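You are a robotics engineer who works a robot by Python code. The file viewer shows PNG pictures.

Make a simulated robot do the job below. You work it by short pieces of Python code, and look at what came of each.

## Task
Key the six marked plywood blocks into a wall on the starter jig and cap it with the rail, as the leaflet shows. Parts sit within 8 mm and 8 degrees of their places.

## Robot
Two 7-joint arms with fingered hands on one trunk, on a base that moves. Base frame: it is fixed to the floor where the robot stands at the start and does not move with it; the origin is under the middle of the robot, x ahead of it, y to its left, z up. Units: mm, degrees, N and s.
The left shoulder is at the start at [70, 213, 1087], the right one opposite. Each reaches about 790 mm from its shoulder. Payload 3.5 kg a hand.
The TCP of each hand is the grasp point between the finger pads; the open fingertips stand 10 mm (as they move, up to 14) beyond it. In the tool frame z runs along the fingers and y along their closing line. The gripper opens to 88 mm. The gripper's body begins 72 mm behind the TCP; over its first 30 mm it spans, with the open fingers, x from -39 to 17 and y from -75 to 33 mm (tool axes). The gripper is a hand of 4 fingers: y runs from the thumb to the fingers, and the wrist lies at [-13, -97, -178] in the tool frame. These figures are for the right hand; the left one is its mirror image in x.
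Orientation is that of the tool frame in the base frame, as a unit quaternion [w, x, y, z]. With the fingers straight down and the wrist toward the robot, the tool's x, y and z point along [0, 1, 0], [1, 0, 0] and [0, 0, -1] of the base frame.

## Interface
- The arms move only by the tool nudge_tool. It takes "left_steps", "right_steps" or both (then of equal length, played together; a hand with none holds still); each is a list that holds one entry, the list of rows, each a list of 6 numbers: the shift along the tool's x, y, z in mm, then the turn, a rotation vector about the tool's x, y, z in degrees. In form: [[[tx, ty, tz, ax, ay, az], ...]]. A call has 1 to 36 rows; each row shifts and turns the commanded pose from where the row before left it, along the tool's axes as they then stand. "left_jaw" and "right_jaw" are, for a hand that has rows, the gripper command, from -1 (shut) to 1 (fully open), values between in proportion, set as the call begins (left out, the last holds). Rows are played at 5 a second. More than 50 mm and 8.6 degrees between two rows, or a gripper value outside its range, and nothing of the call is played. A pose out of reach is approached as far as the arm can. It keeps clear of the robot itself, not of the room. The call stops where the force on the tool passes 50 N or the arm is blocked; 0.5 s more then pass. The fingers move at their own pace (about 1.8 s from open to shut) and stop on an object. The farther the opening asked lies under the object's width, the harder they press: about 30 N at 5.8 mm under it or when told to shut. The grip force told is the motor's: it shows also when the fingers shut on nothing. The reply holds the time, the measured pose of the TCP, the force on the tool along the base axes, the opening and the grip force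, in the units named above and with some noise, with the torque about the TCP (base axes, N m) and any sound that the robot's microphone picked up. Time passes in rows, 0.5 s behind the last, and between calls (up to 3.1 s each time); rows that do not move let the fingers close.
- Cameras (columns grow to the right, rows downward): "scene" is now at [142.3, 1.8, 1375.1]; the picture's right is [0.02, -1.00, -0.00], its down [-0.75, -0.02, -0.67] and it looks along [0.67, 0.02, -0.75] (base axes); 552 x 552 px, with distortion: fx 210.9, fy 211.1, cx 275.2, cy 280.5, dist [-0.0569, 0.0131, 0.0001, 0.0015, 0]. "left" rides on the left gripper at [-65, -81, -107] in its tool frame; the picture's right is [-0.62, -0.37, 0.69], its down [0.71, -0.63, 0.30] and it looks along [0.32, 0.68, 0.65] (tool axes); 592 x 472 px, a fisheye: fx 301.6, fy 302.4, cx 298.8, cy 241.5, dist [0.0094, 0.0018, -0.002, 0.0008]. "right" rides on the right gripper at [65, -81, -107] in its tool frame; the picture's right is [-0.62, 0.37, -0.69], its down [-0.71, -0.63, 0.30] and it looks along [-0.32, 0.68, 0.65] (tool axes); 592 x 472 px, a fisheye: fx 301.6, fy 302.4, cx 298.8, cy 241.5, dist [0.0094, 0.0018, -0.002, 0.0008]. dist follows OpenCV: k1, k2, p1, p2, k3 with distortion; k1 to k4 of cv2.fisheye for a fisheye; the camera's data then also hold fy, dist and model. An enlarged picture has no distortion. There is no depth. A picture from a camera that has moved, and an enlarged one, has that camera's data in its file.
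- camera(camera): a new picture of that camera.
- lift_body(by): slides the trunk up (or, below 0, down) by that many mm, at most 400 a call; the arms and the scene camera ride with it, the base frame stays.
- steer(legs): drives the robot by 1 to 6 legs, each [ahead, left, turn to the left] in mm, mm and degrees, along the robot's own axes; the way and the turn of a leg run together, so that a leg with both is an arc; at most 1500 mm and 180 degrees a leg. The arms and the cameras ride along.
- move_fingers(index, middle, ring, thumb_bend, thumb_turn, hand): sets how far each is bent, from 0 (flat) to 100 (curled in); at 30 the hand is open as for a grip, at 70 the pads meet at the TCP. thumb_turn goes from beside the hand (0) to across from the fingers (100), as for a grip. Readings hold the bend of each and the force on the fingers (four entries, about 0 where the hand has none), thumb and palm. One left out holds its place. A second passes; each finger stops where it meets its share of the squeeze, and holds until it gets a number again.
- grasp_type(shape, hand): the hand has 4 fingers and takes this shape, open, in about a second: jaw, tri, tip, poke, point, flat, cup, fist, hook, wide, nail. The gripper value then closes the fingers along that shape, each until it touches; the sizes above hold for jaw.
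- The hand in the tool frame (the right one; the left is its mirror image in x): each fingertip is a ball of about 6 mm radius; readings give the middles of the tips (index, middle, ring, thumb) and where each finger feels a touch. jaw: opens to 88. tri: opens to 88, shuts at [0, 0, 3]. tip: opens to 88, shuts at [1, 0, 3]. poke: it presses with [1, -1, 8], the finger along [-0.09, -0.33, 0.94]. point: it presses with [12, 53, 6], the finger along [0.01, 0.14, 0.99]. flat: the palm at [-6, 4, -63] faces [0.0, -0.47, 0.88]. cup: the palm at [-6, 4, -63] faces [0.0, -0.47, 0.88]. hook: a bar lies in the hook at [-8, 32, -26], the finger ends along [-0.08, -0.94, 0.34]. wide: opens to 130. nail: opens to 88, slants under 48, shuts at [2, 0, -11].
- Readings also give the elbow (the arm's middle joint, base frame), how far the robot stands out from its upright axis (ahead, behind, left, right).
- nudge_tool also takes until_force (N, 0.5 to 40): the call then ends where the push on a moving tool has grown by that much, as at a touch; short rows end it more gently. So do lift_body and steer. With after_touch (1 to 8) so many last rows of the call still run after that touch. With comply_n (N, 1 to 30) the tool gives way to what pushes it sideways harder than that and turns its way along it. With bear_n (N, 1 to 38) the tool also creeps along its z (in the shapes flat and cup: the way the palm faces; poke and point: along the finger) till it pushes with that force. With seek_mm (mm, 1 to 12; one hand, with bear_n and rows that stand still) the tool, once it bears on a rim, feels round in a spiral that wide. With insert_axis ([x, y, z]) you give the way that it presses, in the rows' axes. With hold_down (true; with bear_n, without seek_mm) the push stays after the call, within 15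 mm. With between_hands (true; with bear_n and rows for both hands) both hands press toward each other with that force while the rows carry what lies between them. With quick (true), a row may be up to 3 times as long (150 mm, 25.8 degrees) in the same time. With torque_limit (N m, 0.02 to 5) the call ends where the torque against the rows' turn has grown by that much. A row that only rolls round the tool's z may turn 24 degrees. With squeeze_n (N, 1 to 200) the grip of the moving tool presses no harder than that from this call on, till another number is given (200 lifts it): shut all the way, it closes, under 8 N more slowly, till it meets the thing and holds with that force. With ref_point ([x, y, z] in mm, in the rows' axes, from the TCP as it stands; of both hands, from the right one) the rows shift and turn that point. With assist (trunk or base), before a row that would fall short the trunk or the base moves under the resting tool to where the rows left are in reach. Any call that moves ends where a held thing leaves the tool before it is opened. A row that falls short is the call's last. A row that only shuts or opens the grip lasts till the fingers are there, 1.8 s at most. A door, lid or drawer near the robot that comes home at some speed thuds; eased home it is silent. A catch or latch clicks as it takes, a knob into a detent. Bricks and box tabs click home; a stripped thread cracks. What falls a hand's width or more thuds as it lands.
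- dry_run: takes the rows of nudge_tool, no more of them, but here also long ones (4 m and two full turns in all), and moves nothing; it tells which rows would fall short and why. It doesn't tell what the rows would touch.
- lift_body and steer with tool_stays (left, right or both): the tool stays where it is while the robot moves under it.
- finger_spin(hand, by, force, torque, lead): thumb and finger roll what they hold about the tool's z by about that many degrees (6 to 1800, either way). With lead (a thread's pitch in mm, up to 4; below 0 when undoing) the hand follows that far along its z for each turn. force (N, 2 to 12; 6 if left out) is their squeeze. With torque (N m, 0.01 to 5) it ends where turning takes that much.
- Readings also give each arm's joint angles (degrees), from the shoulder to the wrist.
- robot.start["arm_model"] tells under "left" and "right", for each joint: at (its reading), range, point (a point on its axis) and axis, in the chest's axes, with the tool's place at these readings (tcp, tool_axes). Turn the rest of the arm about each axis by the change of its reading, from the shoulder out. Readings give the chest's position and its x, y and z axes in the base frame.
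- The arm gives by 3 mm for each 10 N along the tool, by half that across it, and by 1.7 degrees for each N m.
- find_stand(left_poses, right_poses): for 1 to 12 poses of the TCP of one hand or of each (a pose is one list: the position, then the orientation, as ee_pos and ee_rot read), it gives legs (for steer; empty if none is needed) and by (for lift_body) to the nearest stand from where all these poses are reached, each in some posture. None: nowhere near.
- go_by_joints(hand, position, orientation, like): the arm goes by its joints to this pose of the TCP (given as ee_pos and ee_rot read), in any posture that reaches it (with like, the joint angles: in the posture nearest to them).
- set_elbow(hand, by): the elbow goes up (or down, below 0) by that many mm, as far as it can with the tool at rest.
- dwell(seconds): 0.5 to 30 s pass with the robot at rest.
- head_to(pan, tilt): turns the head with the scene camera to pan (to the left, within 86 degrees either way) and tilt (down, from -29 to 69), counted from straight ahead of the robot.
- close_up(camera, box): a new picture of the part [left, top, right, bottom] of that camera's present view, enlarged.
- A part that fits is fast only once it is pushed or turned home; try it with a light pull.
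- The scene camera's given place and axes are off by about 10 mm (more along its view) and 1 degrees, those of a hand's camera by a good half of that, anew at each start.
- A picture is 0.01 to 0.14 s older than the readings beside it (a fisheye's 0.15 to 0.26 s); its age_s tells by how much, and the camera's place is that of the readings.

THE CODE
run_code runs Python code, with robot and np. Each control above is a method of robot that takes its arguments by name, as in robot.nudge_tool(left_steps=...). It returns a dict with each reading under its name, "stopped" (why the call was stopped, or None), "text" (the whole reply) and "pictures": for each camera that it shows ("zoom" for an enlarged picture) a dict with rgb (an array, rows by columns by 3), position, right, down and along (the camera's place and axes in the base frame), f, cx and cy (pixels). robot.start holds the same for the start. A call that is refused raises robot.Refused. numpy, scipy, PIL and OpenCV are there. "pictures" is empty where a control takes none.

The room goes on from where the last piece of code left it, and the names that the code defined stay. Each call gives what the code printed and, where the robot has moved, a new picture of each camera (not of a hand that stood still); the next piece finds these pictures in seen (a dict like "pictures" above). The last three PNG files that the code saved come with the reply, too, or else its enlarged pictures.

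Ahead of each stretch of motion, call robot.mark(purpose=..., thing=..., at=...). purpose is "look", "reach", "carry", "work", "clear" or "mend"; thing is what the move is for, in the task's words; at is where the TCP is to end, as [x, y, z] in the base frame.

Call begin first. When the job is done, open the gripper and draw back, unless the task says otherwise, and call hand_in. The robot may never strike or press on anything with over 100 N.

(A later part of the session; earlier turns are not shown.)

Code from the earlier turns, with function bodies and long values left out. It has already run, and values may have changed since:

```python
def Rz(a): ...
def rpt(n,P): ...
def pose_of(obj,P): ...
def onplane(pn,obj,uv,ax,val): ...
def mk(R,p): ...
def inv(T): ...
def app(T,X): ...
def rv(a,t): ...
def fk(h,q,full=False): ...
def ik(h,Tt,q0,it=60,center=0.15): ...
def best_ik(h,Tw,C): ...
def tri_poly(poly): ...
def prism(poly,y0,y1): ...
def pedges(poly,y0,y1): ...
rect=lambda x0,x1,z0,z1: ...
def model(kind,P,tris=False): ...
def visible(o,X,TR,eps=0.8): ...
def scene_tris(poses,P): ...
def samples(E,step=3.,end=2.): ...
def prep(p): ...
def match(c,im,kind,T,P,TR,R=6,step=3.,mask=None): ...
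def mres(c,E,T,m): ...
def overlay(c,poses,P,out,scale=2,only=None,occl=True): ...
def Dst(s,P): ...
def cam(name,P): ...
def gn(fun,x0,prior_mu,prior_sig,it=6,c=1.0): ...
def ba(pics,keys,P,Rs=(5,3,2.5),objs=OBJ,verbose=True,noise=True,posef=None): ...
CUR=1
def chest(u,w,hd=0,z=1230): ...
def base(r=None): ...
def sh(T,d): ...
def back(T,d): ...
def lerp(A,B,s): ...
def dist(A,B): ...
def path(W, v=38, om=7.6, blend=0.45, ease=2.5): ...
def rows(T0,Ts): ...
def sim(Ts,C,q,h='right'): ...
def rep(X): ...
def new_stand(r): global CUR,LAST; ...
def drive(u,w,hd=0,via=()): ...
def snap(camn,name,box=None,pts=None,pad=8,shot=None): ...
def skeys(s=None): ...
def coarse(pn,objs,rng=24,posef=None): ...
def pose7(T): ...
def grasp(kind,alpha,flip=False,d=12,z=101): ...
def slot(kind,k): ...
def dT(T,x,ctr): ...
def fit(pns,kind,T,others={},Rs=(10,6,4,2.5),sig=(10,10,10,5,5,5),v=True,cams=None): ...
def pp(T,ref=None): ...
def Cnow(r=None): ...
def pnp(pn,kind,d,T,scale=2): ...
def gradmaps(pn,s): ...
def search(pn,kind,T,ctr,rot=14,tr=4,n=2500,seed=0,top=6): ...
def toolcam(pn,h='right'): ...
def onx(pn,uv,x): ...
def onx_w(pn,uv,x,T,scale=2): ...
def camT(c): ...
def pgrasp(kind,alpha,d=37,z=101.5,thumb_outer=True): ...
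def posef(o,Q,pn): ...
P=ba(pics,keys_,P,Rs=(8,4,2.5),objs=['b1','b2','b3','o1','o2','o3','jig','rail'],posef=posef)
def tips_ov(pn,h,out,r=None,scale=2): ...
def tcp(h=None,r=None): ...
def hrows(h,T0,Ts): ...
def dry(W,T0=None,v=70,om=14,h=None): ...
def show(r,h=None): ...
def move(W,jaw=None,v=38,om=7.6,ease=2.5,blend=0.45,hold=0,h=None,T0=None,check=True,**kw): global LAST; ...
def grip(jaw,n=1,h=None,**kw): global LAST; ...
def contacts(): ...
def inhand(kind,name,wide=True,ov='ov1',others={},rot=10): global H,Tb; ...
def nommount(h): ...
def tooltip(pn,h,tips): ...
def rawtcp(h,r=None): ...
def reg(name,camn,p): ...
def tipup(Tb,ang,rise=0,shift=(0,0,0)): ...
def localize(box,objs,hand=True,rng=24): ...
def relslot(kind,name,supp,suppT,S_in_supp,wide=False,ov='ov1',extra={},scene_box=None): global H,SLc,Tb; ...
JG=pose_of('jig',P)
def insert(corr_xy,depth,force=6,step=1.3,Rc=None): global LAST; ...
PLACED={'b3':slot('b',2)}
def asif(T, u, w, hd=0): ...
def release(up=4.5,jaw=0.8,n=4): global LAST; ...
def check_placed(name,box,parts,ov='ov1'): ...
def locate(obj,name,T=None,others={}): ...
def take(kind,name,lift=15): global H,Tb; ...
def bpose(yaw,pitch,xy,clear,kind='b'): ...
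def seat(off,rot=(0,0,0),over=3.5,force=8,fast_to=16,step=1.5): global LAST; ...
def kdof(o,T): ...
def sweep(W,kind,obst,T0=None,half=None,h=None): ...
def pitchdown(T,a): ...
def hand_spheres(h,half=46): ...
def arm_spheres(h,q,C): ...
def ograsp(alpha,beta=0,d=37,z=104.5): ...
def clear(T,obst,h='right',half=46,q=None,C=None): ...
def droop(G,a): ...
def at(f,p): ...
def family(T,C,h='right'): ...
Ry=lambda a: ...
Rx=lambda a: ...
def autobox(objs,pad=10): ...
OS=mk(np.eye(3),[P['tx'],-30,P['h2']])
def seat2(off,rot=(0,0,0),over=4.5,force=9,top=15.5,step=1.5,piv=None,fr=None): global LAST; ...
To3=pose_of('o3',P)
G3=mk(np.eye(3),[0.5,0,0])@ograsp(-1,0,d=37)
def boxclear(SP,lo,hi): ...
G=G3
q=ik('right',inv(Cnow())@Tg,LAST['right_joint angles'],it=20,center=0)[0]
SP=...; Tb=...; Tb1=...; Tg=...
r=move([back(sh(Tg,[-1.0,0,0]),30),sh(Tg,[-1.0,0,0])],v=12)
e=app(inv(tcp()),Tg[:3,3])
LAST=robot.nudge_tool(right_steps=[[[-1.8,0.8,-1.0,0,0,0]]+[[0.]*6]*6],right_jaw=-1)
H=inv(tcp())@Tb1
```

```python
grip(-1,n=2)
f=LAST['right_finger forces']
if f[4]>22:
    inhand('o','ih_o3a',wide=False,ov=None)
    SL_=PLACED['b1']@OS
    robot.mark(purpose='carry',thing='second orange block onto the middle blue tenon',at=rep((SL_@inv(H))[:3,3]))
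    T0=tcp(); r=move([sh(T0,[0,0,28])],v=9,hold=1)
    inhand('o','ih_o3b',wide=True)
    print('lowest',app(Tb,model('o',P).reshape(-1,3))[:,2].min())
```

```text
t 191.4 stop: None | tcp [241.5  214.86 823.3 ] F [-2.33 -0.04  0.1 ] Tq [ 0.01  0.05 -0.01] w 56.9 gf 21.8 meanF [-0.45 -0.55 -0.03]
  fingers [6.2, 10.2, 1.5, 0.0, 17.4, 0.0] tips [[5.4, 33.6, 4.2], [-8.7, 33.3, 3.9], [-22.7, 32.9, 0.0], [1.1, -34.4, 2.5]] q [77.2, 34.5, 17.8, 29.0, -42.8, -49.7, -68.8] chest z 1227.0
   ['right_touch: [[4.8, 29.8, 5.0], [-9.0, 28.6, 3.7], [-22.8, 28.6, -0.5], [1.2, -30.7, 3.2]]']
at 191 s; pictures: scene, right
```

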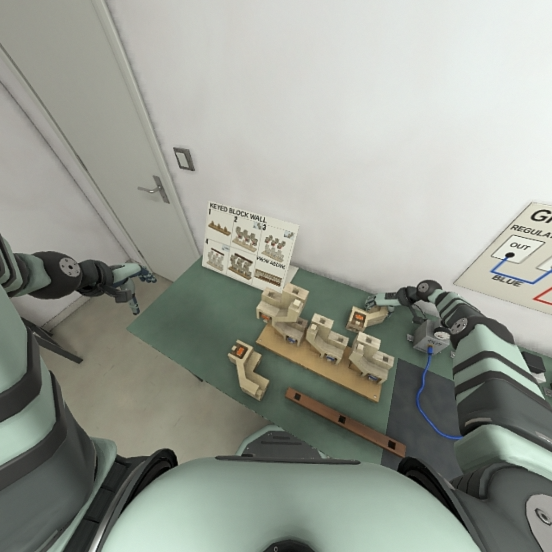

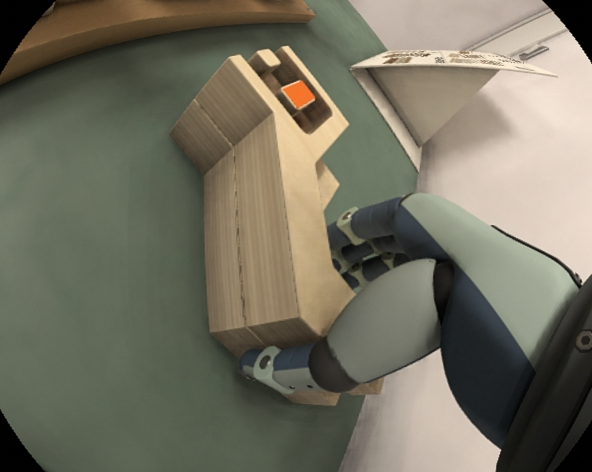

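```python
grip(-1,n=4)
f=LAST['right_finger forces']; print(LAST['right_bend'])
if f[4]>25:
    inhand('o','ih_o3a',wide=False,ov=None)
    SL_=PLACED['b1']@OS
    robot.mark(purpose='carry',thing='second orange block onto the middle blue tenon',at=rep((SL_@inv(H))[:3,3]))
    T0=tcp(); r=move([sh(T0,[0,0,28])],v=9,hold=1)
    inhand('o','ih_o3b',wide=True)
    print('lowest',app(Tb,model('o',P).reshape(-1,3))[:,2].min())
```

```text
t 192.5 stop: None | tcp [242.5  214.44 822.3 ] F [-0.45 -0.29  0.2 ] Tq [ 0.01  0.06 -0.01] w 54.2 gf 29.9 meanF [-0.29 -0.33  0.25]
  fingers [10.4, 12.6, 3.3, 0.0, 26.6, 0.0] tips [[5.4, 33.6, 4.2], [-9.8, 32.3, 2.9], [-22.7, 32.9, 0.0], [-0.2, -33.6, 3.5]] q [77.2, 34.5, 17.8, 29.0, -42.8, -49.8, -68.8] chest z 1227.0
   ['right_touch: [[4.5, 29.8, 4.5], [-9.2, 28.4, 2.5], [-23.0, 29.4, -0.6], [-0.4, -31.2, 3.1]]']
[45.0, 46.0, 46.0, 48.0, 99.0]
fit o dx [ 1.28  0.2   0.63  0.03 -0.2  -0.61] sd [0.08 0.05 0.1  0.09 0.07 0.07] [('ih_o3a', 353, 410, 0.2)]
in-hand turn [ 0.2  -0.02  0.6 ] | block p [183.3  108.68 829.02] rot [-90.09  -0.68  -0.07]
contacts [[30.1, 11.3, 100.3], [31.2, 9.2, 114.0], [30.0, 5.9, 127.7], [91.0, 10.4, 106.5]]
tips [[26.3, 11.0, 99.3], [27.3, 9.5, 114.5], [26.5, 6.5, 127.4], [93.4, 10.8, 106.3]]
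t 194.3 stop: None | tcp [241.95 214.64 850.9 ] F [-1.19  0.38 -4.2 ] Tq [ 0.13 -0.09  0.  ] w 52.0 gf 30.1 meanF 
  fingers [10.9, 12.7, 3.0, 0.0, 26.3, 0.0] tips [[4.6, 32.3, 4.7], [-9.5, 32.1, 4.2], [-22.7, 32.9, 0.0], [-0.2, -33.6, 3.5]] q [86.3, 34.5, 7.1, 37.9, -47.0, -44.8, -65.1] chest z 1225.5
   ['right_touch: [[4.9, 29.3, 4.1], [-9.8, 29.2, 3.5], [-22.9, 28.5, -0.1], [0.6, -31.0, 3.1]]']
  rows 6 err to goal [-0.55  0.2   0.6 ] 0.3
fit o dx [ 0.21 -0.09  0.13  0.16  0.08 -0.43] sd [0.09 0.06 0.11 0.09 0.06 0.07] [('ih_o3b', 391, 464, 0.21)]
in-hand turn [  2.14 -11.63  -0.11] | block p [182.92 109.25 832.41] rot [-78.29  -2.18  -1.75]
contacts [[30.5, 7.6, 100.3], [30.3, 9.8, 114.9], [30.8, 8.9, 128.4], [90.7, 10.2, 105.7]]
tips [[27.5, 8.1, 100.5], [27.4, 10.3, 114.4], [26.4, 8.7, 128.1], [93.2, 10.9, 106.5]]
lowest 802.2516442221653
at 194 s; pictures: scene, right, ov1.png
```

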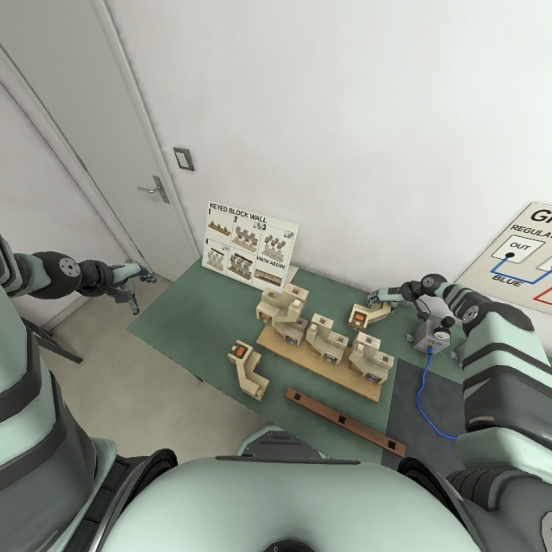

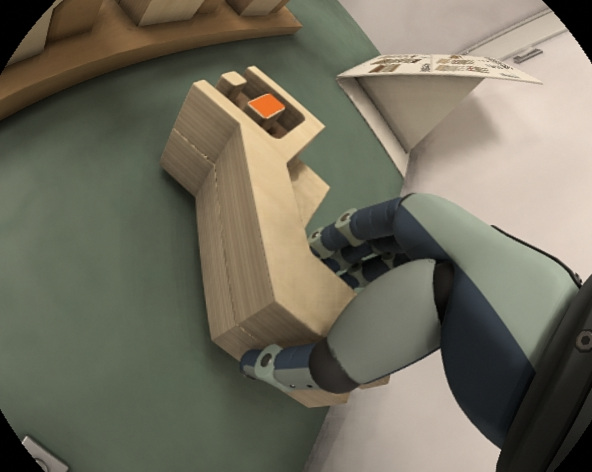

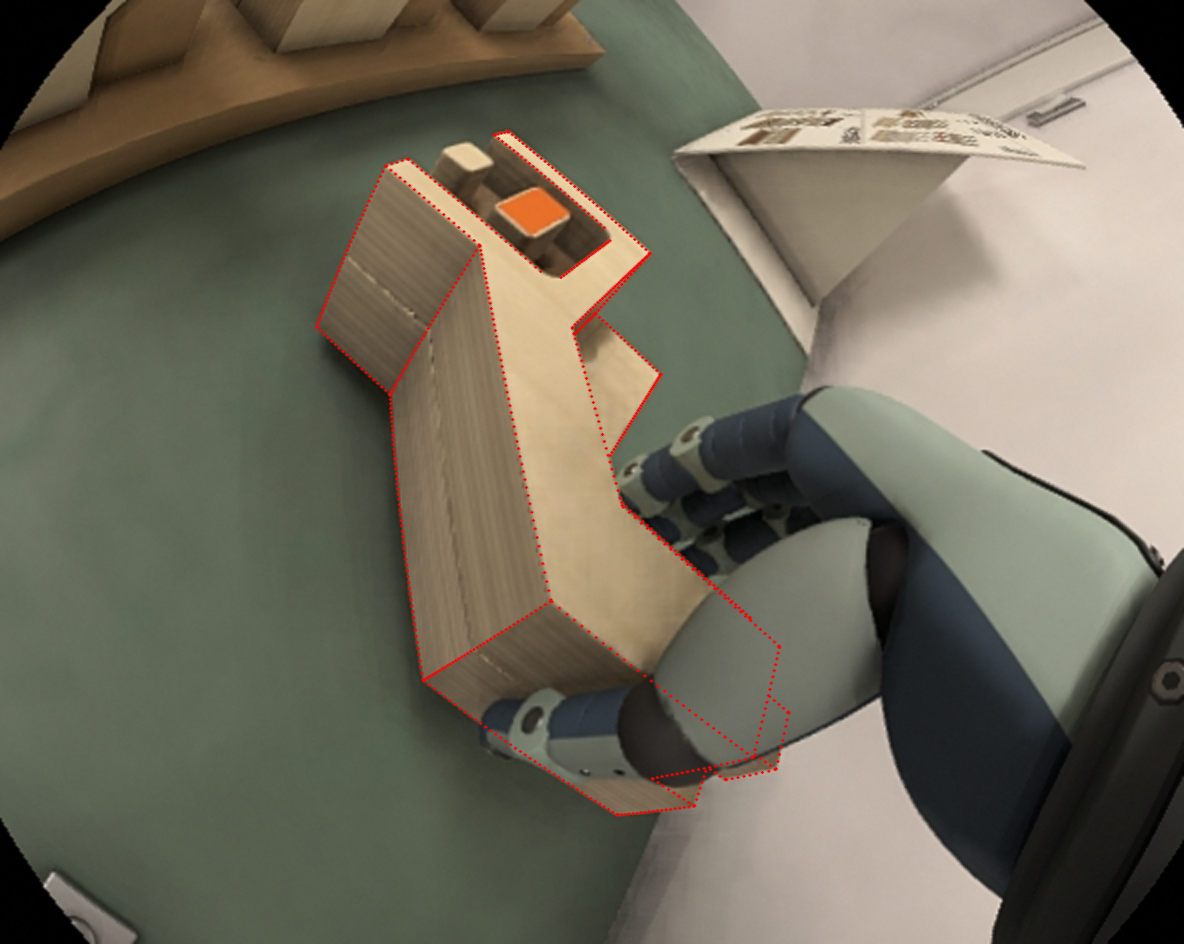

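```python
stp=(225,-690,26); T0=tcp()
Aend=sh(slot('o',1),[42,0,56])@inv(H); U=asif(Aend,*stp); print(pp(U@H))
W1=tipup(Tb,28,rise=14)@inv(H)
W2=lerp(W1,U,0.55).copy(); W2[:3,3]=[185,185,1045]
Wc=[W1,W2,U]; obst={**PLACED}
print(sweep(Wc,'o',obst)); print(dry(Wc+[asif(sh(slot('o',1),[0,0,-5])@inv(H),*stp)],v=40,om=8))
print('drive',sweep([Aend],'o',obst,T0=U))
Ts=path([T0]+Wc,v=28,om=6); q=np.array(LAST['right_joint angles'])
for T in Ts[::2]:
    q,ep,er,m=ik('right',inv(Cnow())@T,q,it=14,center=0.1); X=app(T@H,model('o',P).reshape(-1,3))
    SP=np.concatenate([np.c_[app(T,s[:,:3]),s[:,3]] for s in hand_spheres('right')]+[arm_spheres('right',q,Cnow())])
    print(T[:3,3].round(),q.round(),round(m),'min z',X[:,2].min().round(),'max w',X[:,1].max().round(),min(min(v) for v in clear(T,PLACED,half=34,q=q,C=Cnow()).values()),boxclear(SP,[385,130,800],[470,240,965]))
```

```text
p [  45.89  193.35 1008.89] rot [-0.   -0.    0.08]
part,fingers,camera,body: {'b3': [67, 130, 76, 106], 'b1': [67, 149, 141, 154], 'b2': [121, 216, 231, 223], 'o2': [163, 170, 182, 145]}
12 rows: every row is in reach
drive part,fingers,camera,body: {'b3': [66, 142, 90, 142], 'b1': [42, 136, 135, 153], 'b2': [89, 192, 230, 208], 'o2': [35, 81, 175, 92]}
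[242. 212. 855.] [ 90.  34.   1.  43. -48. -39. -66.] 36 min z 803.0 max w 259.0 129 33
[242. 199. 876.] [105.  27. -17.  69. -50. -16. -77.] 34 min z 807.0 max w 249.0 105 40
[239. 188. 903.] [114.  23. -23.  87. -50.   0. -90.] 34 min z 818.0 max w 237.0 88 58
[226. 183. 945.] [ 122.   20.  -25.  101.  -51.   13. -101.] 33 min z 848.0 max w 230.0 80 84
[205. 184. 995.] [ 129.   16.  -26.  109.  -52.   22. -109.] 32 min z 890.0 max w 227.0 77 112
[ 180.  187. 1041.] [ 133.   13.  -24.  115.  -52.   31. -116.] 29 min z 933.0 max w 225.0 83 141
[ 145.  192. 1081.] [ 135.   10.  -20.  117.  -52.   41. -121.] 27 min z 971.0 max w 224.0 93 171
[ 111.  198. 1110.] [ 135.    6.  -15.  116.  -52.   50. -126.] 28 min z 1003.0 max w 223.0 106 198
at 194 s; pictures: scene
```

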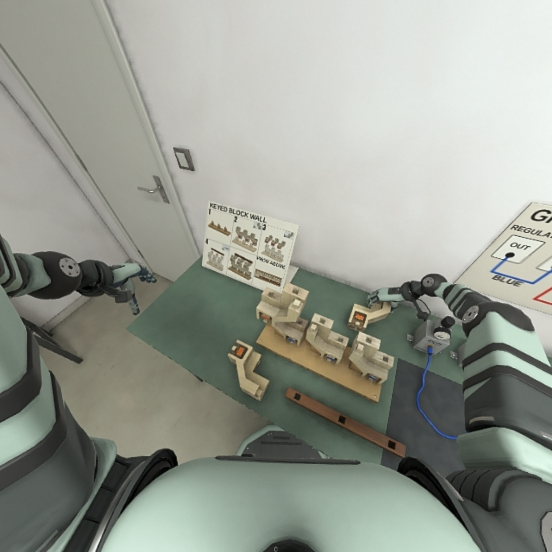

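```python
W1=tipup(Tb,28,rise=26)@inv(H)
r=move([W1,W2,U],v=28,om=6.5,hold=1)
inhand('o','ih_o3c',wide=True)
```

```text
t 198.6 stop: None | tcp [ 103.3   198.62 1115.6 ] F [-0.56  0.81 -3.3 ] Tq [ 0.04 -0.1  -0.04] w 50.5 gf 30.2 meanF 
  fingers [10.9, 13.1, 3.4, 0.0, 27.5, 0.0] tips [[4.6, 32.3, 4.7], [-9.5, 32.1, 4.2], [-22.7, 32.9, 0.0], [-0.2, -33.6, 3.5]] q [134.6, 5.2, -15.0, 116.0, -52.2, 52.2, -126.4] chest z 1226.9
   ['right_touch: [[4.9, 30.7, 4.1], [-8.8, 28.6, 3.5], [-22.8, 28.1, 0.1], [-0.4, -31.0, 3.7]]']
  rows 16 err to goal [-2.42 -0.7   0.32] 0.18
fit o dx [ 0.05 -0.12  0.05 -0.2  -0.23 -0.09] sd [0.09 0.11 0.06 0.09 0.08 0.08] [('ih_o3c', 388, 459, 0.26)]
in-hand turn [-0.27  1.89 -0.65] | block p [  44.15  188.53 1008.9 ] rot [-2.   -0.55  0.41]
contacts [[29.5, 8.0, 100.7], [31.4, 9.7, 114.4], [31.9, 8.6, 128.7], [91.1, 10.9, 106.4]]
tips [[27.8, 8.6, 100.9], [27.9, 10.3, 114.9], [27.1, 8.3, 128.6], [93.7, 10.7, 106.2]]
at 199 s; pictures: scene, right, ov1.png
```

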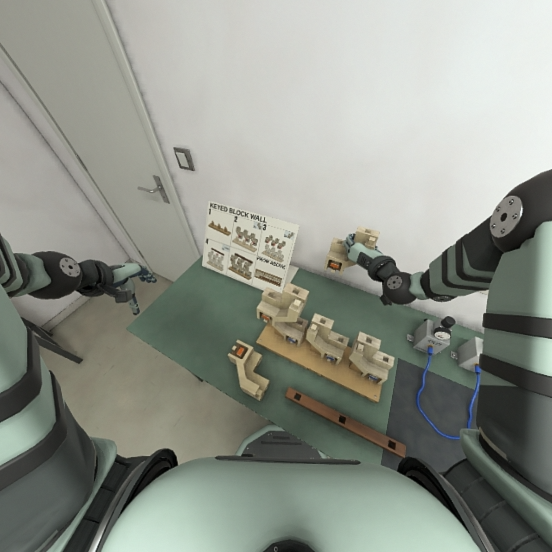

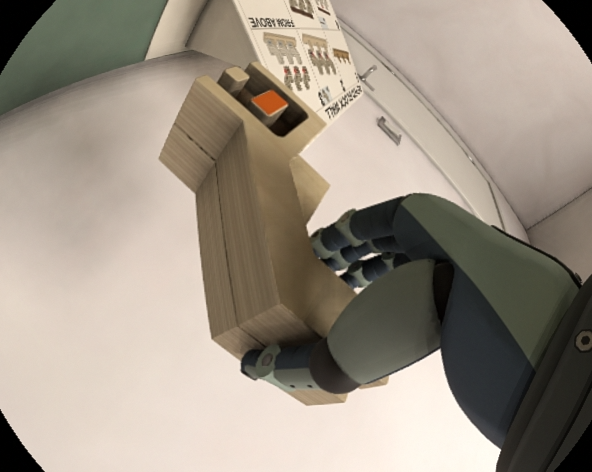

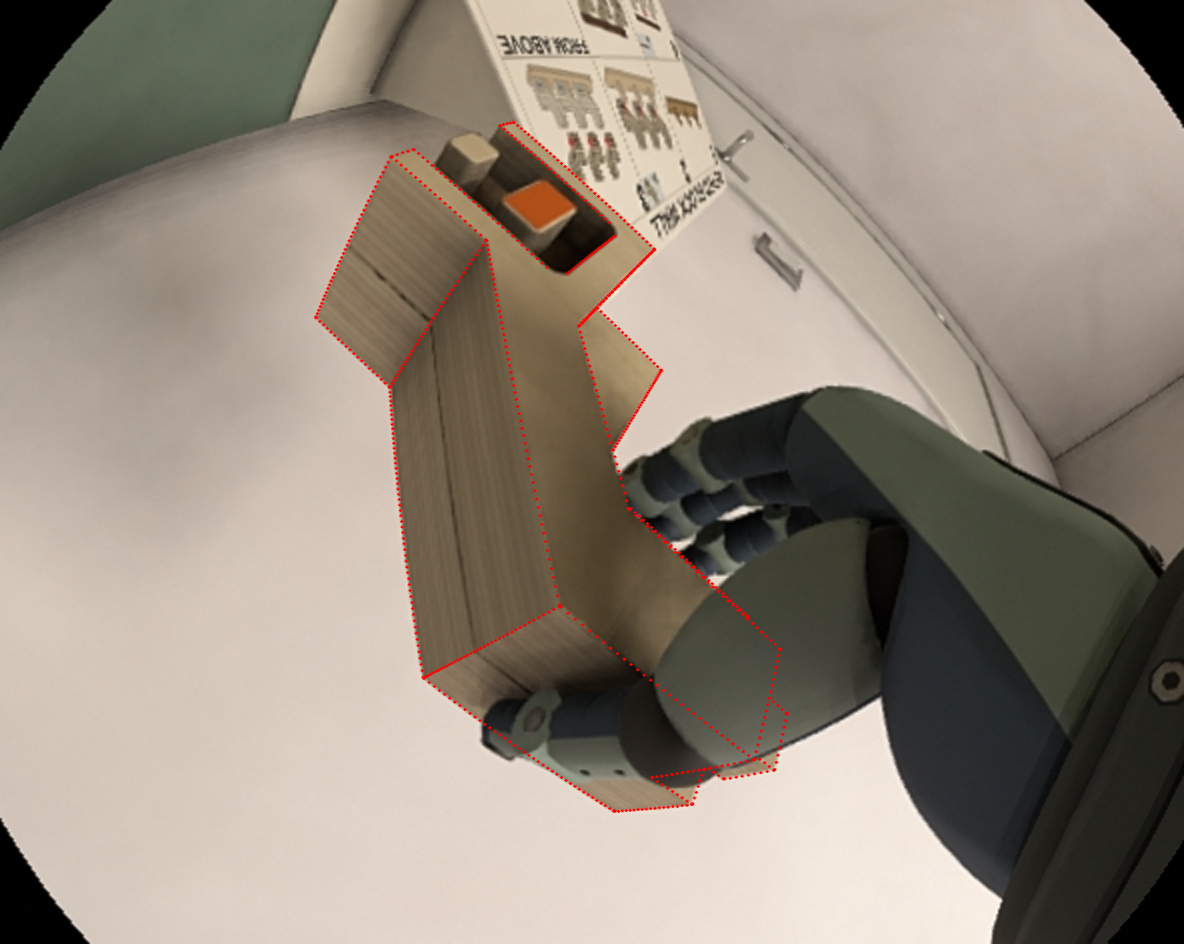

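```python
r=drive(233,-686,26)
bx=autobox({**{o:pose_of(o,P) for o in ('jig','rail','o1')},'oh':tcp()@H,'o2':PLACED['o2']}); print(bx)
localize(bx,['jig','rail','o1'],hand=False)
print(pp(tcp()@H))
overlay(cam('cL%d'%CUR,P),{'jig':JG,**PLACED,'o1':pose_of('o1',P),'rail':pose_of('rail',P),'oh':tcp()@H},P,'ov2')
nm='cL%d'%CUR
Th=fit([nm],'o',tcp()@H,others={'jig':JG,**PLACED},Rs=(8,5,3,2.5),sig=(3,3,1,.5,.5,1)); print('held by scene',pp(Th,tcp()@H))
for o in ('b1','o2'):
    T=fit([nm],o[0],PLACED[o],others={'jig':JG,'oh':Th,**{k:v for k,v in PLACED.items() if k!=o}},Rs=(8,5,3,2.5),sig=(3,3,.5,1,1,3)); print(o,pp(T,PLACED[o]))
```

```text
[[-237.8, 47.6, 0.0]] -> [ 233.63 -693.05] hd 25.983034048830547
t 200.9 stop: None | tcp [ 168.78  -43.1  1117.6 ] F [-0.24 -0.35 -4.2 ] Tq [ 0.01 -0.12 -0.04] w 49.4 gf 30.3 meanF 
  fingers [10.9, 12.5, 3.7, 0.1, 27.3, 0.2] tips [[4.6, 32.3, 4.7], [-8.7, 32.2, 3.8], [-21.5, 31.6, 1.0], [0.8, -34.0, 2.5]] q [134.5, 5.2, -15.2, 116.1, -52.7, 52.5, -127.0] chest z 1225.3
   ['right_touch: [[5.9, 30.1, 3.7], [-8.2, 29.1, 4.3], [-22.1, 29.2, 0.1], [1.4, -31.3, 3.4]]']
[240, 215, 404, 374]
coarse 0.0 0.0 0
cL13 ['jig 0.22(533)', 'rail 0.07(324)', 'o1 0.14(355)']
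[0.55, -4.72, -0.14] [ 234.03 -691.98]
p [ 109.99  -51.35 1010.84] rot [-1.48 -0.54  0.59]
fit o dx [-0.2  -3.32 -0.36 -0.55  0.64 -0.1 ] sd [0.08 0.74 0.59 0.22 0.1  0.26] [('cL13', 370, 514, 0.23)]
held by scene d [-1.17 -4.1   0.03] rot [-0.55  0.64 -0.1 ]
fit b dx [-0.37  0.7   0.13 -1.04 -0.4   0.48] sd [0.09 0.43 0.46 0.27 0.1  0.18] [('cL13', 476, 497, 0.19)]
b1 d [ 0.2  -0.57  0.31] rot [-1.04 -0.4   0.48]
fit o dx [-0.7   0.15  0.21  0.28 -0.13 -0.05] sd [0.19 0.47 0.42 0.18 0.08 0.17] [('cL13', 535, 538, 0.23)]
o2 d [-0.5   0.6   0.13] rot [ 0.28 -0.13 -0.05]
at 201 s; pictures: scene, right, left, ov2.png
```

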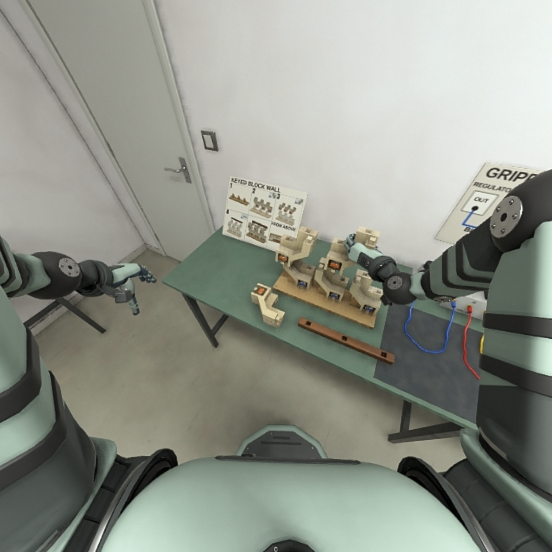

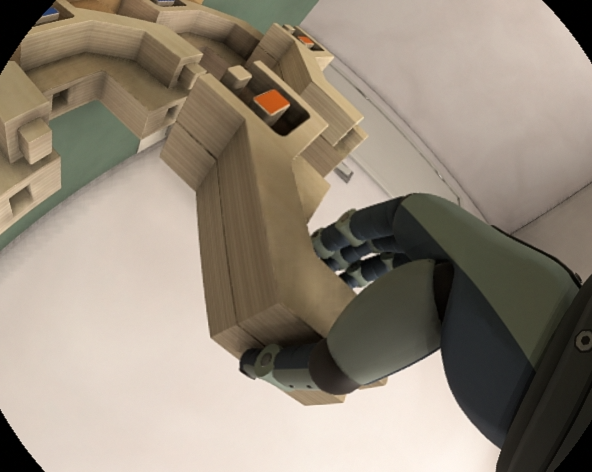

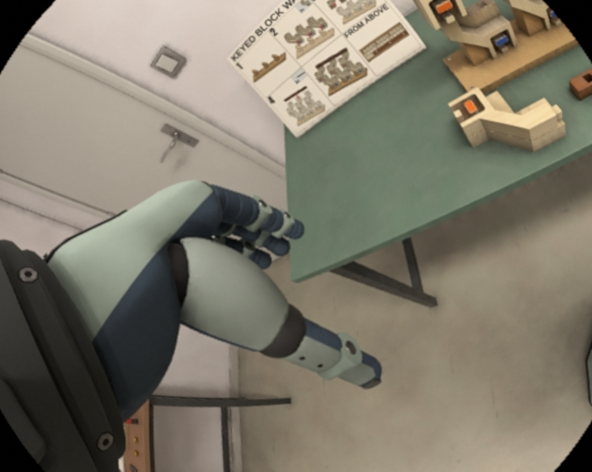

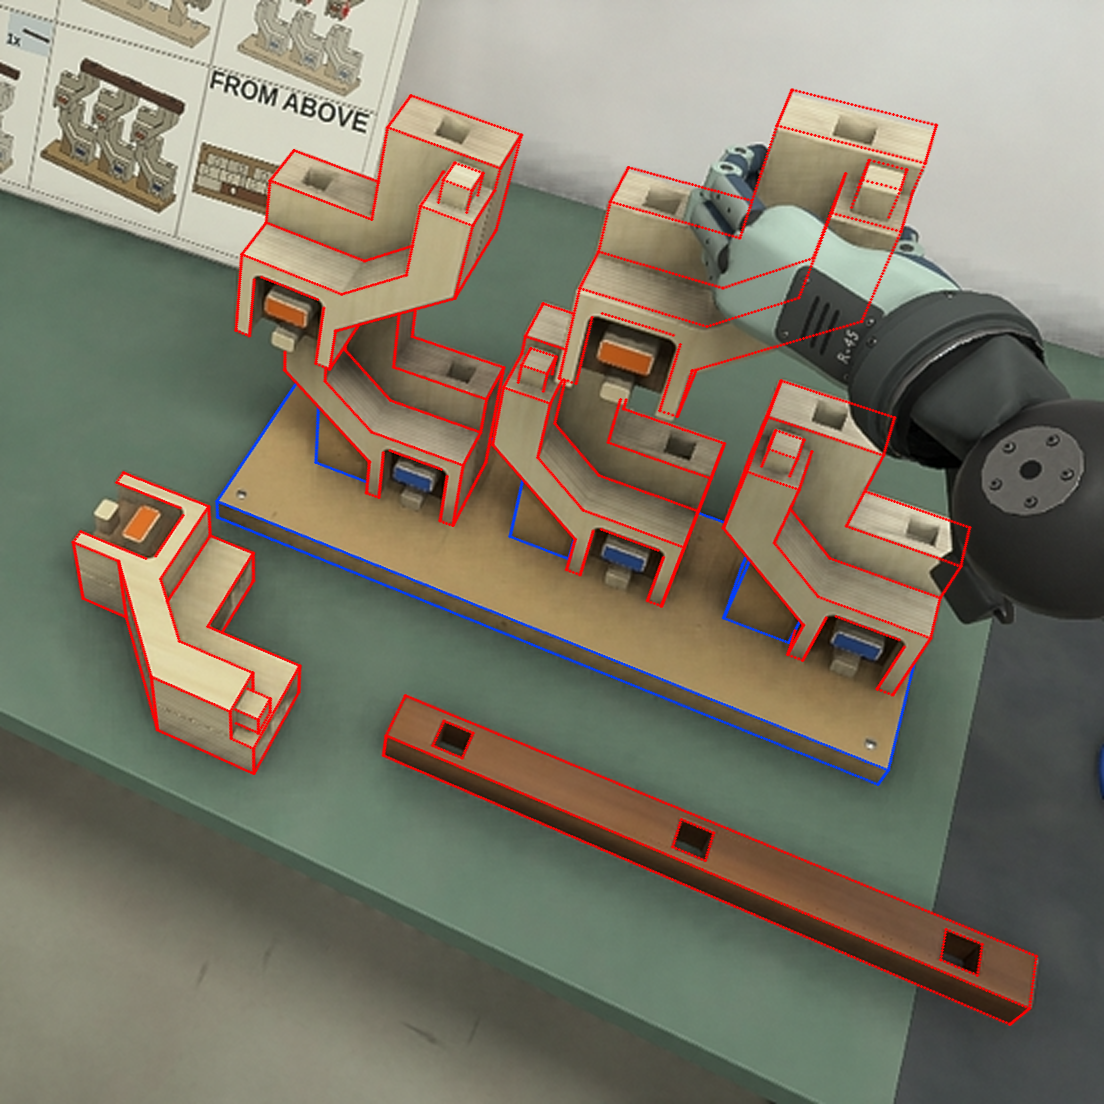

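```python
PLACED['b1']=mk(Rz(0.2),slot('b',1)[:3,3]+[0.1,-0.2,0.2]); SL_=PLACED['b1']@OS
A=sh(SL_,[2.5,0,23])@inv(H); W=[sh(A,[22,0,5]),A]
print(sweep(W,'o',PLACED))
r=move(W,v=13,om=3,hold=2)
ex={'jig':JG,'b3':PLACED['b3'],'o2':PLACED['o2'],'b2':PLACED['b2']}
bx=autobox({'b':PLACED['b1'],'o':tcp()@H},pad=3)
relslot('o','po2b','b1',PLACED['b1'],OS,extra=ex,scene_box=bx)
```

```text
part,fingers,camera,body: {'b3': [61, 113, 123, 125], 'b1': [9, 106, 177, 141], 'b2': [62, 156, 251, 199], 'o2': [10, 56, 194, 79]}
t 202.7 stop: None | tcp [ 120.12  -39.07 1080.5 ] F [ 0.34  0.37 -2.9 ] Tq [-0.   -0.09 -0.02] w 49.4 gf 29.6 meanF [ 0.13 -0.28 -3.55]
  fingers [11.0, 12.6, 3.8, 0.0, 27.3, 0.0] tips [[4.6, 32.3, 4.7], [-8.7, 32.2, 3.8], [-21.5, 31.6, 1.0], [0.8, -34.0, 2.5]] q [127.2, 2.9, -5.0, 109.8, -39.3, 59.3, -120.2] chest z 1226.3
   ['right_touch: [[4.5, 28.9, 3.6], [-7.7, 28.6, 3.4], [-21.5, 28.6, 0.0], [1.5, -30.3, 2.6]]']
  rows 9 err to goal [-1.5   0.25 -1.99] 0.48
fit o dx [-0.03 -0.31  0.03 -0.79  0.5  -0.13] sd [0.09 0.11 0.05 0.09 0.07 0.08] [('po2b', 389, 457, 0.18)]
fit b dx [-0.58  3.28  0.48 -0.18 -0.28  0.15] sd [0.25 0.21 0.18 0.16 0.18 0.17] [('po2b', 310, 339, 0.35)]
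HAND: in-hand turn [0.04 0.77 0.54] | mortise off [ 1.57 -4.18 20.53] rot [-0.63  0.58 -0.71]
contacts [[31.2, 7.7, 101.3], [31.2, 9.3, 113.4], [31.0, 8.0, 127.6], [90.3, 9.6, 105.3]]
tips [[27.7, 8.7, 101.0], [27.6, 9.7, 114.3], [28.0, 8.9, 127.4], [94.0, 9.8, 106.1]]
fit b dx [ 0.49 -0.17  2.   -0.09 -0.21 -0.02] sd [0.08 0.59 0.69 0.15 0.08 0.12] [('po2bs', 340, 356, 0.27)]
fit o dx [-0.03  1.02 -0.27  0.27 -0.12  0.44] sd [0.05 0.27 0.23 0.1  0.04 0.1 ] [('po2bs', 400, 542, 0.34)]
SCENE: mortise off [ 1.58 -3.04 20.27] rot [-0.36  0.45 -0.28]
at 203 s; pictures: scene, right, ov1.png, ov2.png
```

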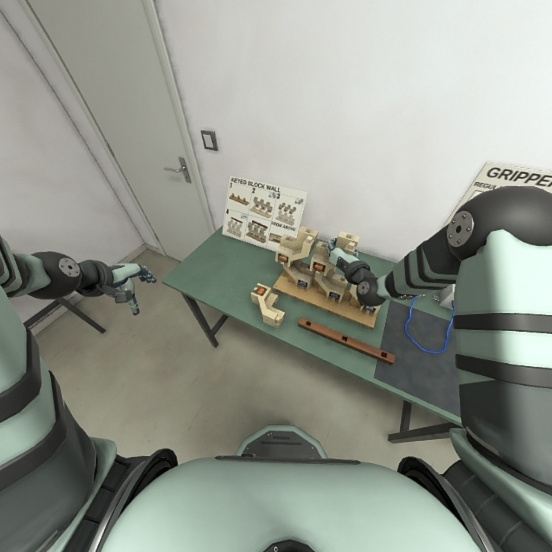

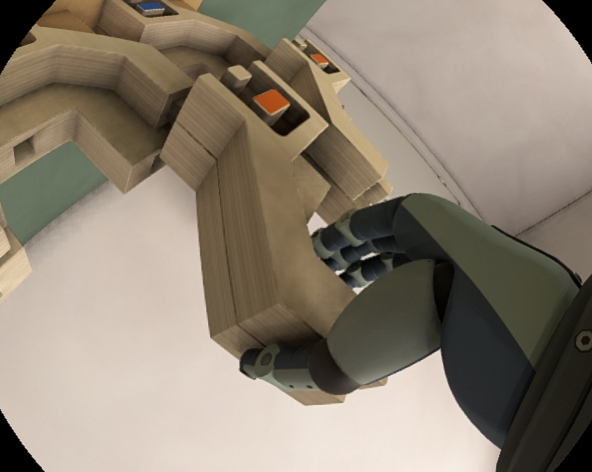

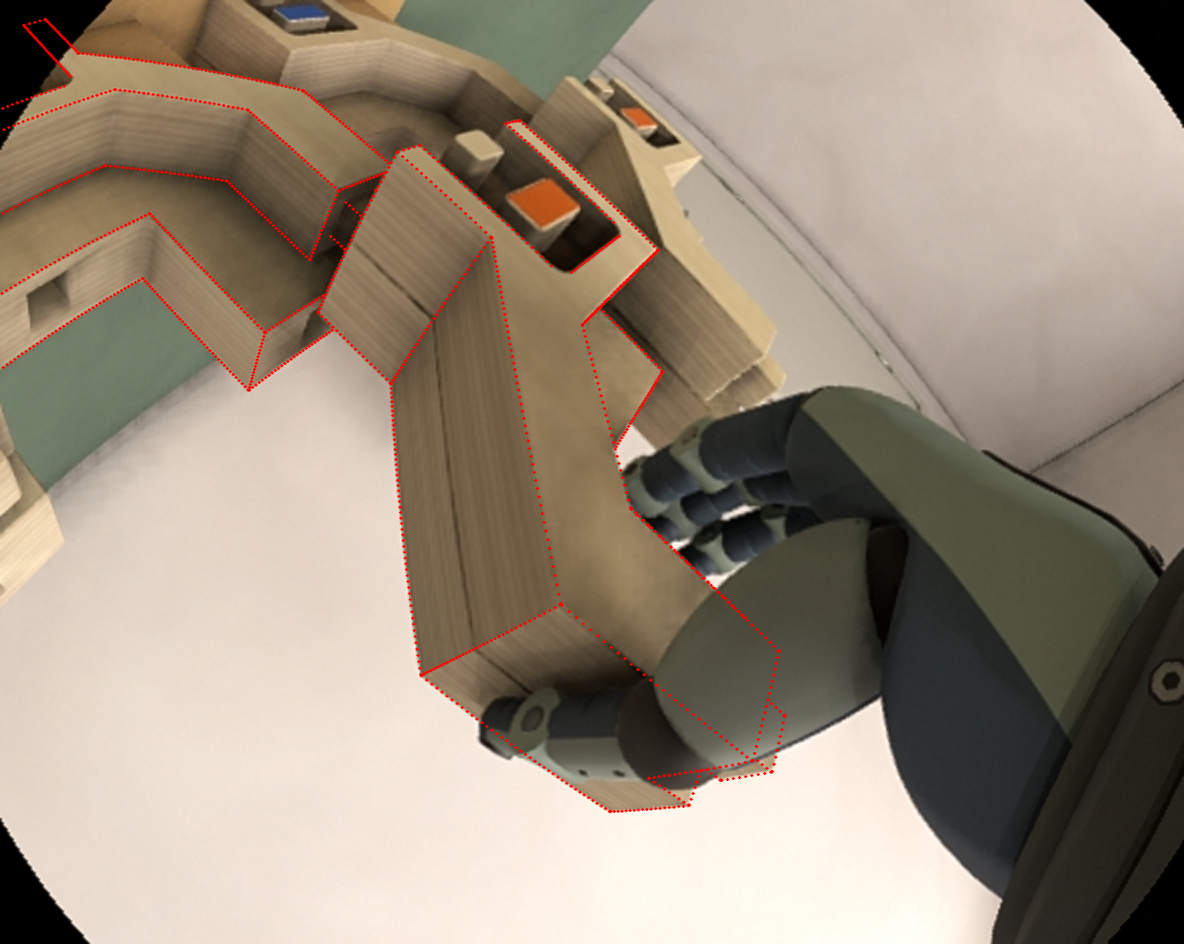

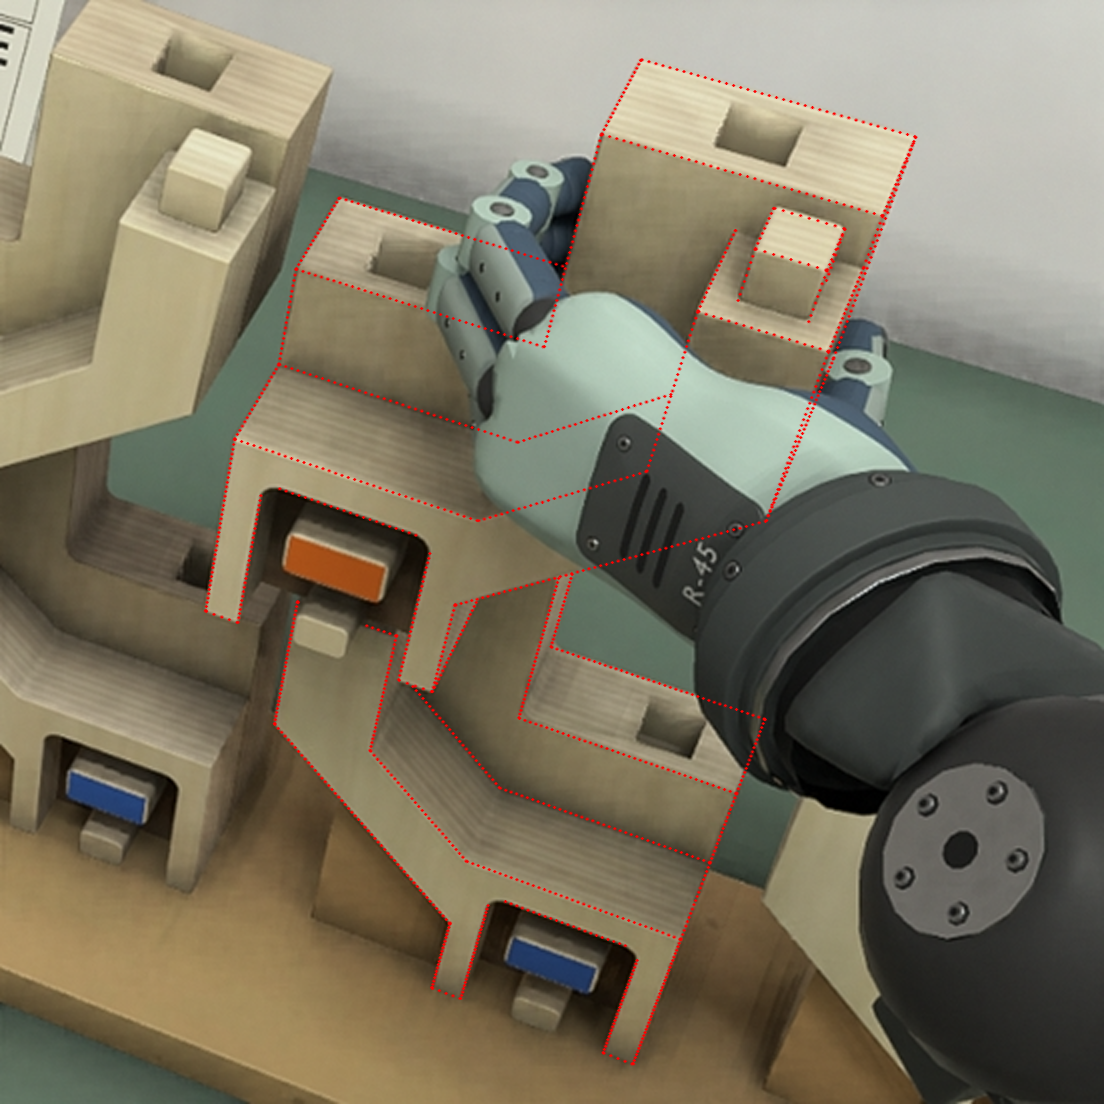

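```python
T0=tcp(); piv=app(Tb,[0,15,0])
Ts=[sh(dT(T0,np.r_[0,0,0,np.array([0.4,0,0.4])*f],piv),np.array([-2.3,3.4,-3.0])*f) for f in (0.5,1)]
LAST=robot.nudge_tool(right_steps=[hrows('right',T0,Ts)+[[0.]*6]*2],until_force=4); show(LAST)
relslot('o','po2c','b1',PLACED['b1'],OS,extra=ex,scene_box=bx,ov=None)
```

```text
t 203.7 stop: None | tcp [ 119.28  -36.27 1078.8 ] F [-0.14  0.18 -3.4 ] Tq [-0.01 -0.09  0.02] w 49.4 gf 30.2 meanF [-0.48 -0.47 -2.5 ]
  fingers [11.0, 12.6, 3.8, 0.1, 27.3, 0.0] tips [[4.6, 32.3, 4.7], [-8.7, 32.2, 3.8], [-21.5, 31.6, 1.0], [0.8, -34.0, 2.5]] q [126.2, 2.5, -5.7, 108.5, -40.6, 59.2, -120.7] chest z 1226.3
   ['right_touch: [[4.4, 28.5, 4.4], [-8.1, 28.6, 3.4], [-21.8, 28.8, 0.6], [0.9, -31.2, 2.6]]']
fit o dx [-0.01  0.01 -0.01 -0.    0.   -0.02] sd [0.09 0.11 0.05 0.09 0.07 0.08] [('po2c', 392, 457, 0.19)]
fit b dx [ 1.14  2.45  1.13 -0.27 -0.34  0.13] sd [0.26 0.21 0.17 0.15 0.19 0.17] [('po2c', 303, 330, 0.37)]
HAND: in-hand turn [0.02 0.   0.  ] | mortise off [-0.88 -0.67 18.2 ] rot [-0.3   0.58 -0.24]
contacts [[31.5, 8.6, 101.3], [31.2, 9.4, 113.8], [30.8, 8.6, 127.8], [91.2, 9.8, 105.9]]
tips [[27.7, 8.7, 101.0], [27.6, 9.7, 114.3], [28.0, 8.8, 127.4], [94.0, 9.8, 106.1]]
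fit b dx [ 0.47 -0.16  1.97 -0.06 -0.2  -0.01] sd [0.08 0.59 0.69 0.15 0.08 0.12] [('po2cs', 340, 357, 0.31)]
fit o dx [ 0.05  0.53 -0.3   0.35 -0.12  0.68] sd [0.05 0.27 0.23 0.11 0.04 0.1 ] [('po2cs', 400, 542, 0.4)]
SCENE: mortise off [-0.88 -0.05 17.94] rot [0.05 0.46 0.44]
at 204 s; pictures: scene, right, ov2.png
```

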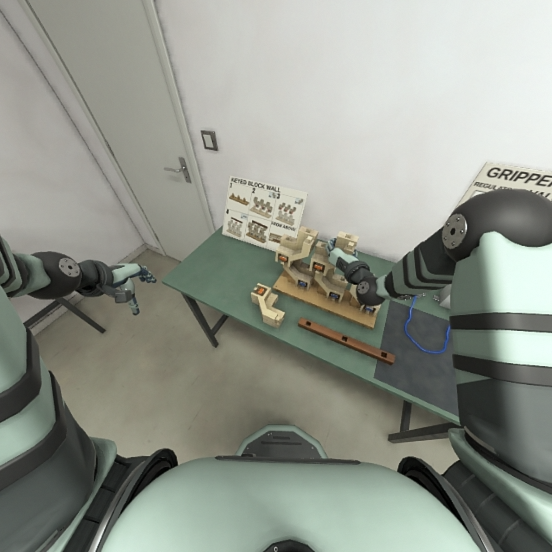

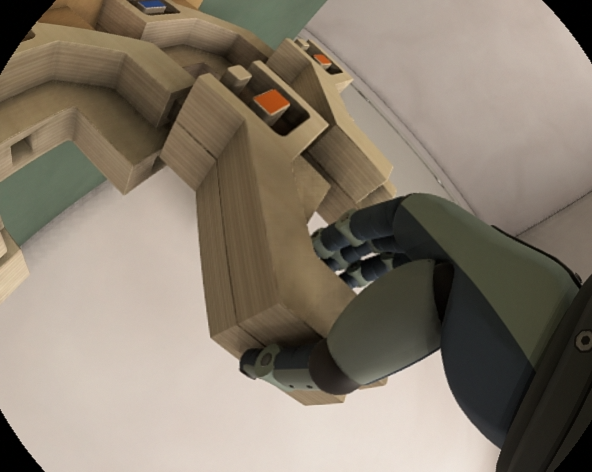

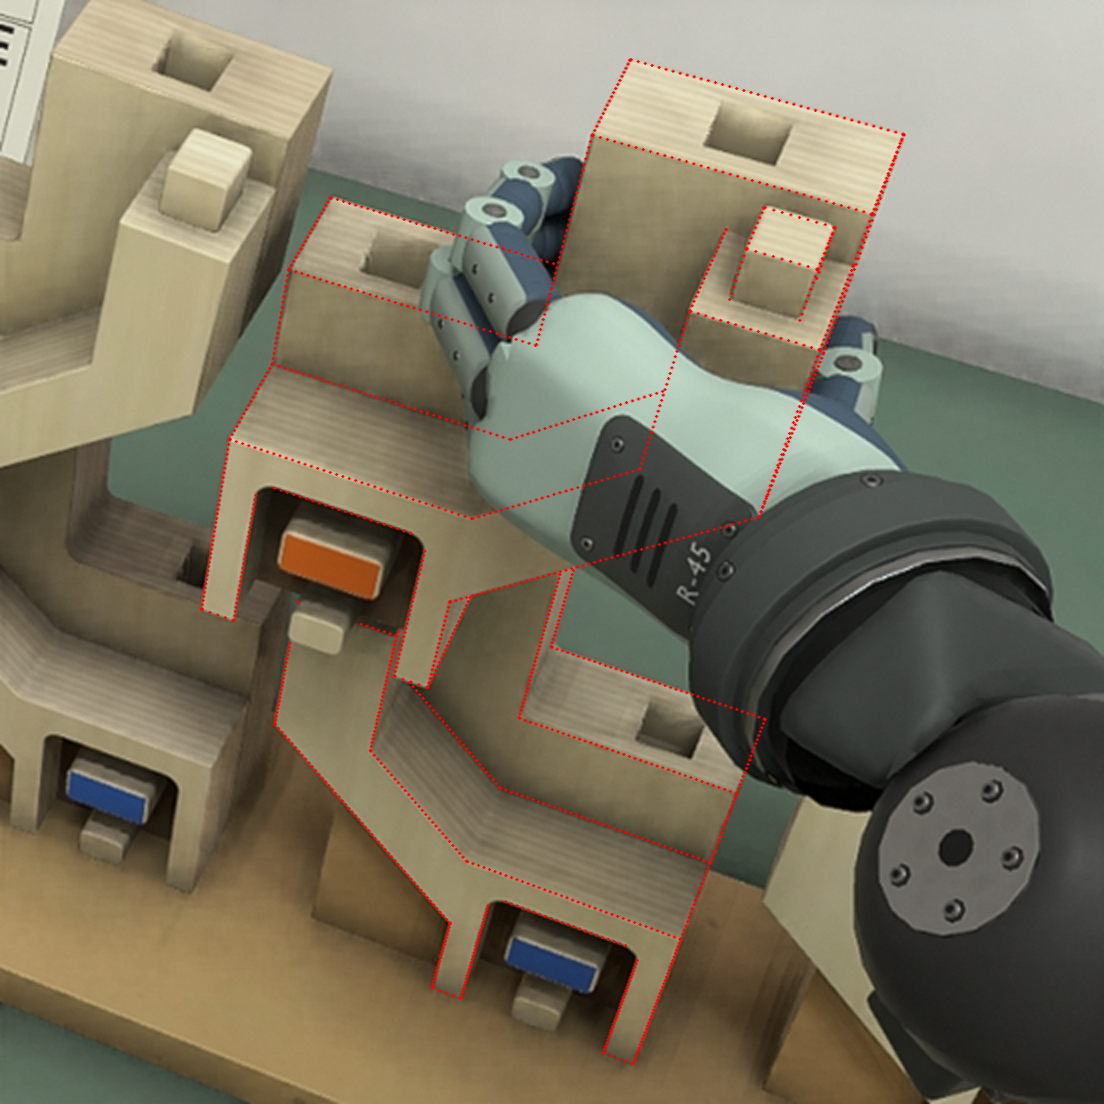

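```python
robot.mark(purpose='work',thing='press the second orange block home on the middle blue tenon',at=rep((SL_@inv(H))[:3,3]))
seat2([-0.4,0.0,18.0],rot=(0,0,0),top=15,over=4.0,force=8)
relslot('o','po2d','b1',PLACED['b1'],OS,extra=ex,scene_box=bx)
```

```text
t 207.7 stop: None | tcp [ 119.31  -35.86 1059.5 ] F [ 1.66 -0.7   4.7 ] Tq [ 0.08  0.12 -0.01] w 49.3 gf 29.7 meanF [ 1.67 -1.26  3.76]
  fingers [10.9, 12.9, 3.4, 0.0, 28.5, 0.0] tips [[5.5, 32.2, 3.5], [-9.5, 31.5, 2.7], [-23.8, 31.8, 0.2], [-0.3, -35.0, 2.5]] q [121.8, 1.4, -7.1, 106.1, -43.8, 61.6, -121.9] chest z 1228.1
   ['right_touch: [[5.6, 29.1, 4.1], [-10.4, 28.4, 2.9], [-24.5, 28.2, -0.1], [-0.5, -30.5, 2.7]]']
  moved [  0.02   0.41 -19.3 ]
fit o dx [ 0.58 -0.06  1.72 -0.03  0.33  0.15] sd [0.09 0.11 0.06 0.09 0.08 0.08] [('po2d', 369, 435, 0.2)]
fit b dx [-0.08  3.08  2.04 -0.43 -0.3   0.19] sd [0.16 0.17 0.14 0.16 0.16 0.17] [('po2d', 305, 321, 0.32)]
HAND: in-hand turn [-0.2   0.02  0.3 ] | mortise off [-0.47 -0.87  0.28] rot [ 0.01  1.24 -0.05]
contacts [[30.4, 8.1, 98.4], [30.7, 9.3, 114.4], [30.6, 8.4, 128.8], [89.8, 10.0, 105.9]]
tips [[27.3, 7.4, 98.5], [27.6, 8.9, 113.5], [27.0, 8.5, 128.0], [94.3, 9.9, 105.8]]
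fit b dx [ 0.43 -0.12  1.9  -0.18 -0.18 -0.  ] sd [0.11 0.73 0.88 0.17 0.1  0.15] [('po2ds', 271, 319, 0.36)]
fit o dx [-0.31  0.66 -0.28  0.36 -0.17  0.38] sd [0.05 0.26 0.23 0.1  0.04 0.09] [('po2ds', 403, 541, 0.33)]
SCENE: mortise off [-0.66  0.07  0.01] rot [0.37 1.07 0.33]
at 208 s; pictures: scene, right, ov1.png, ov2.png
```

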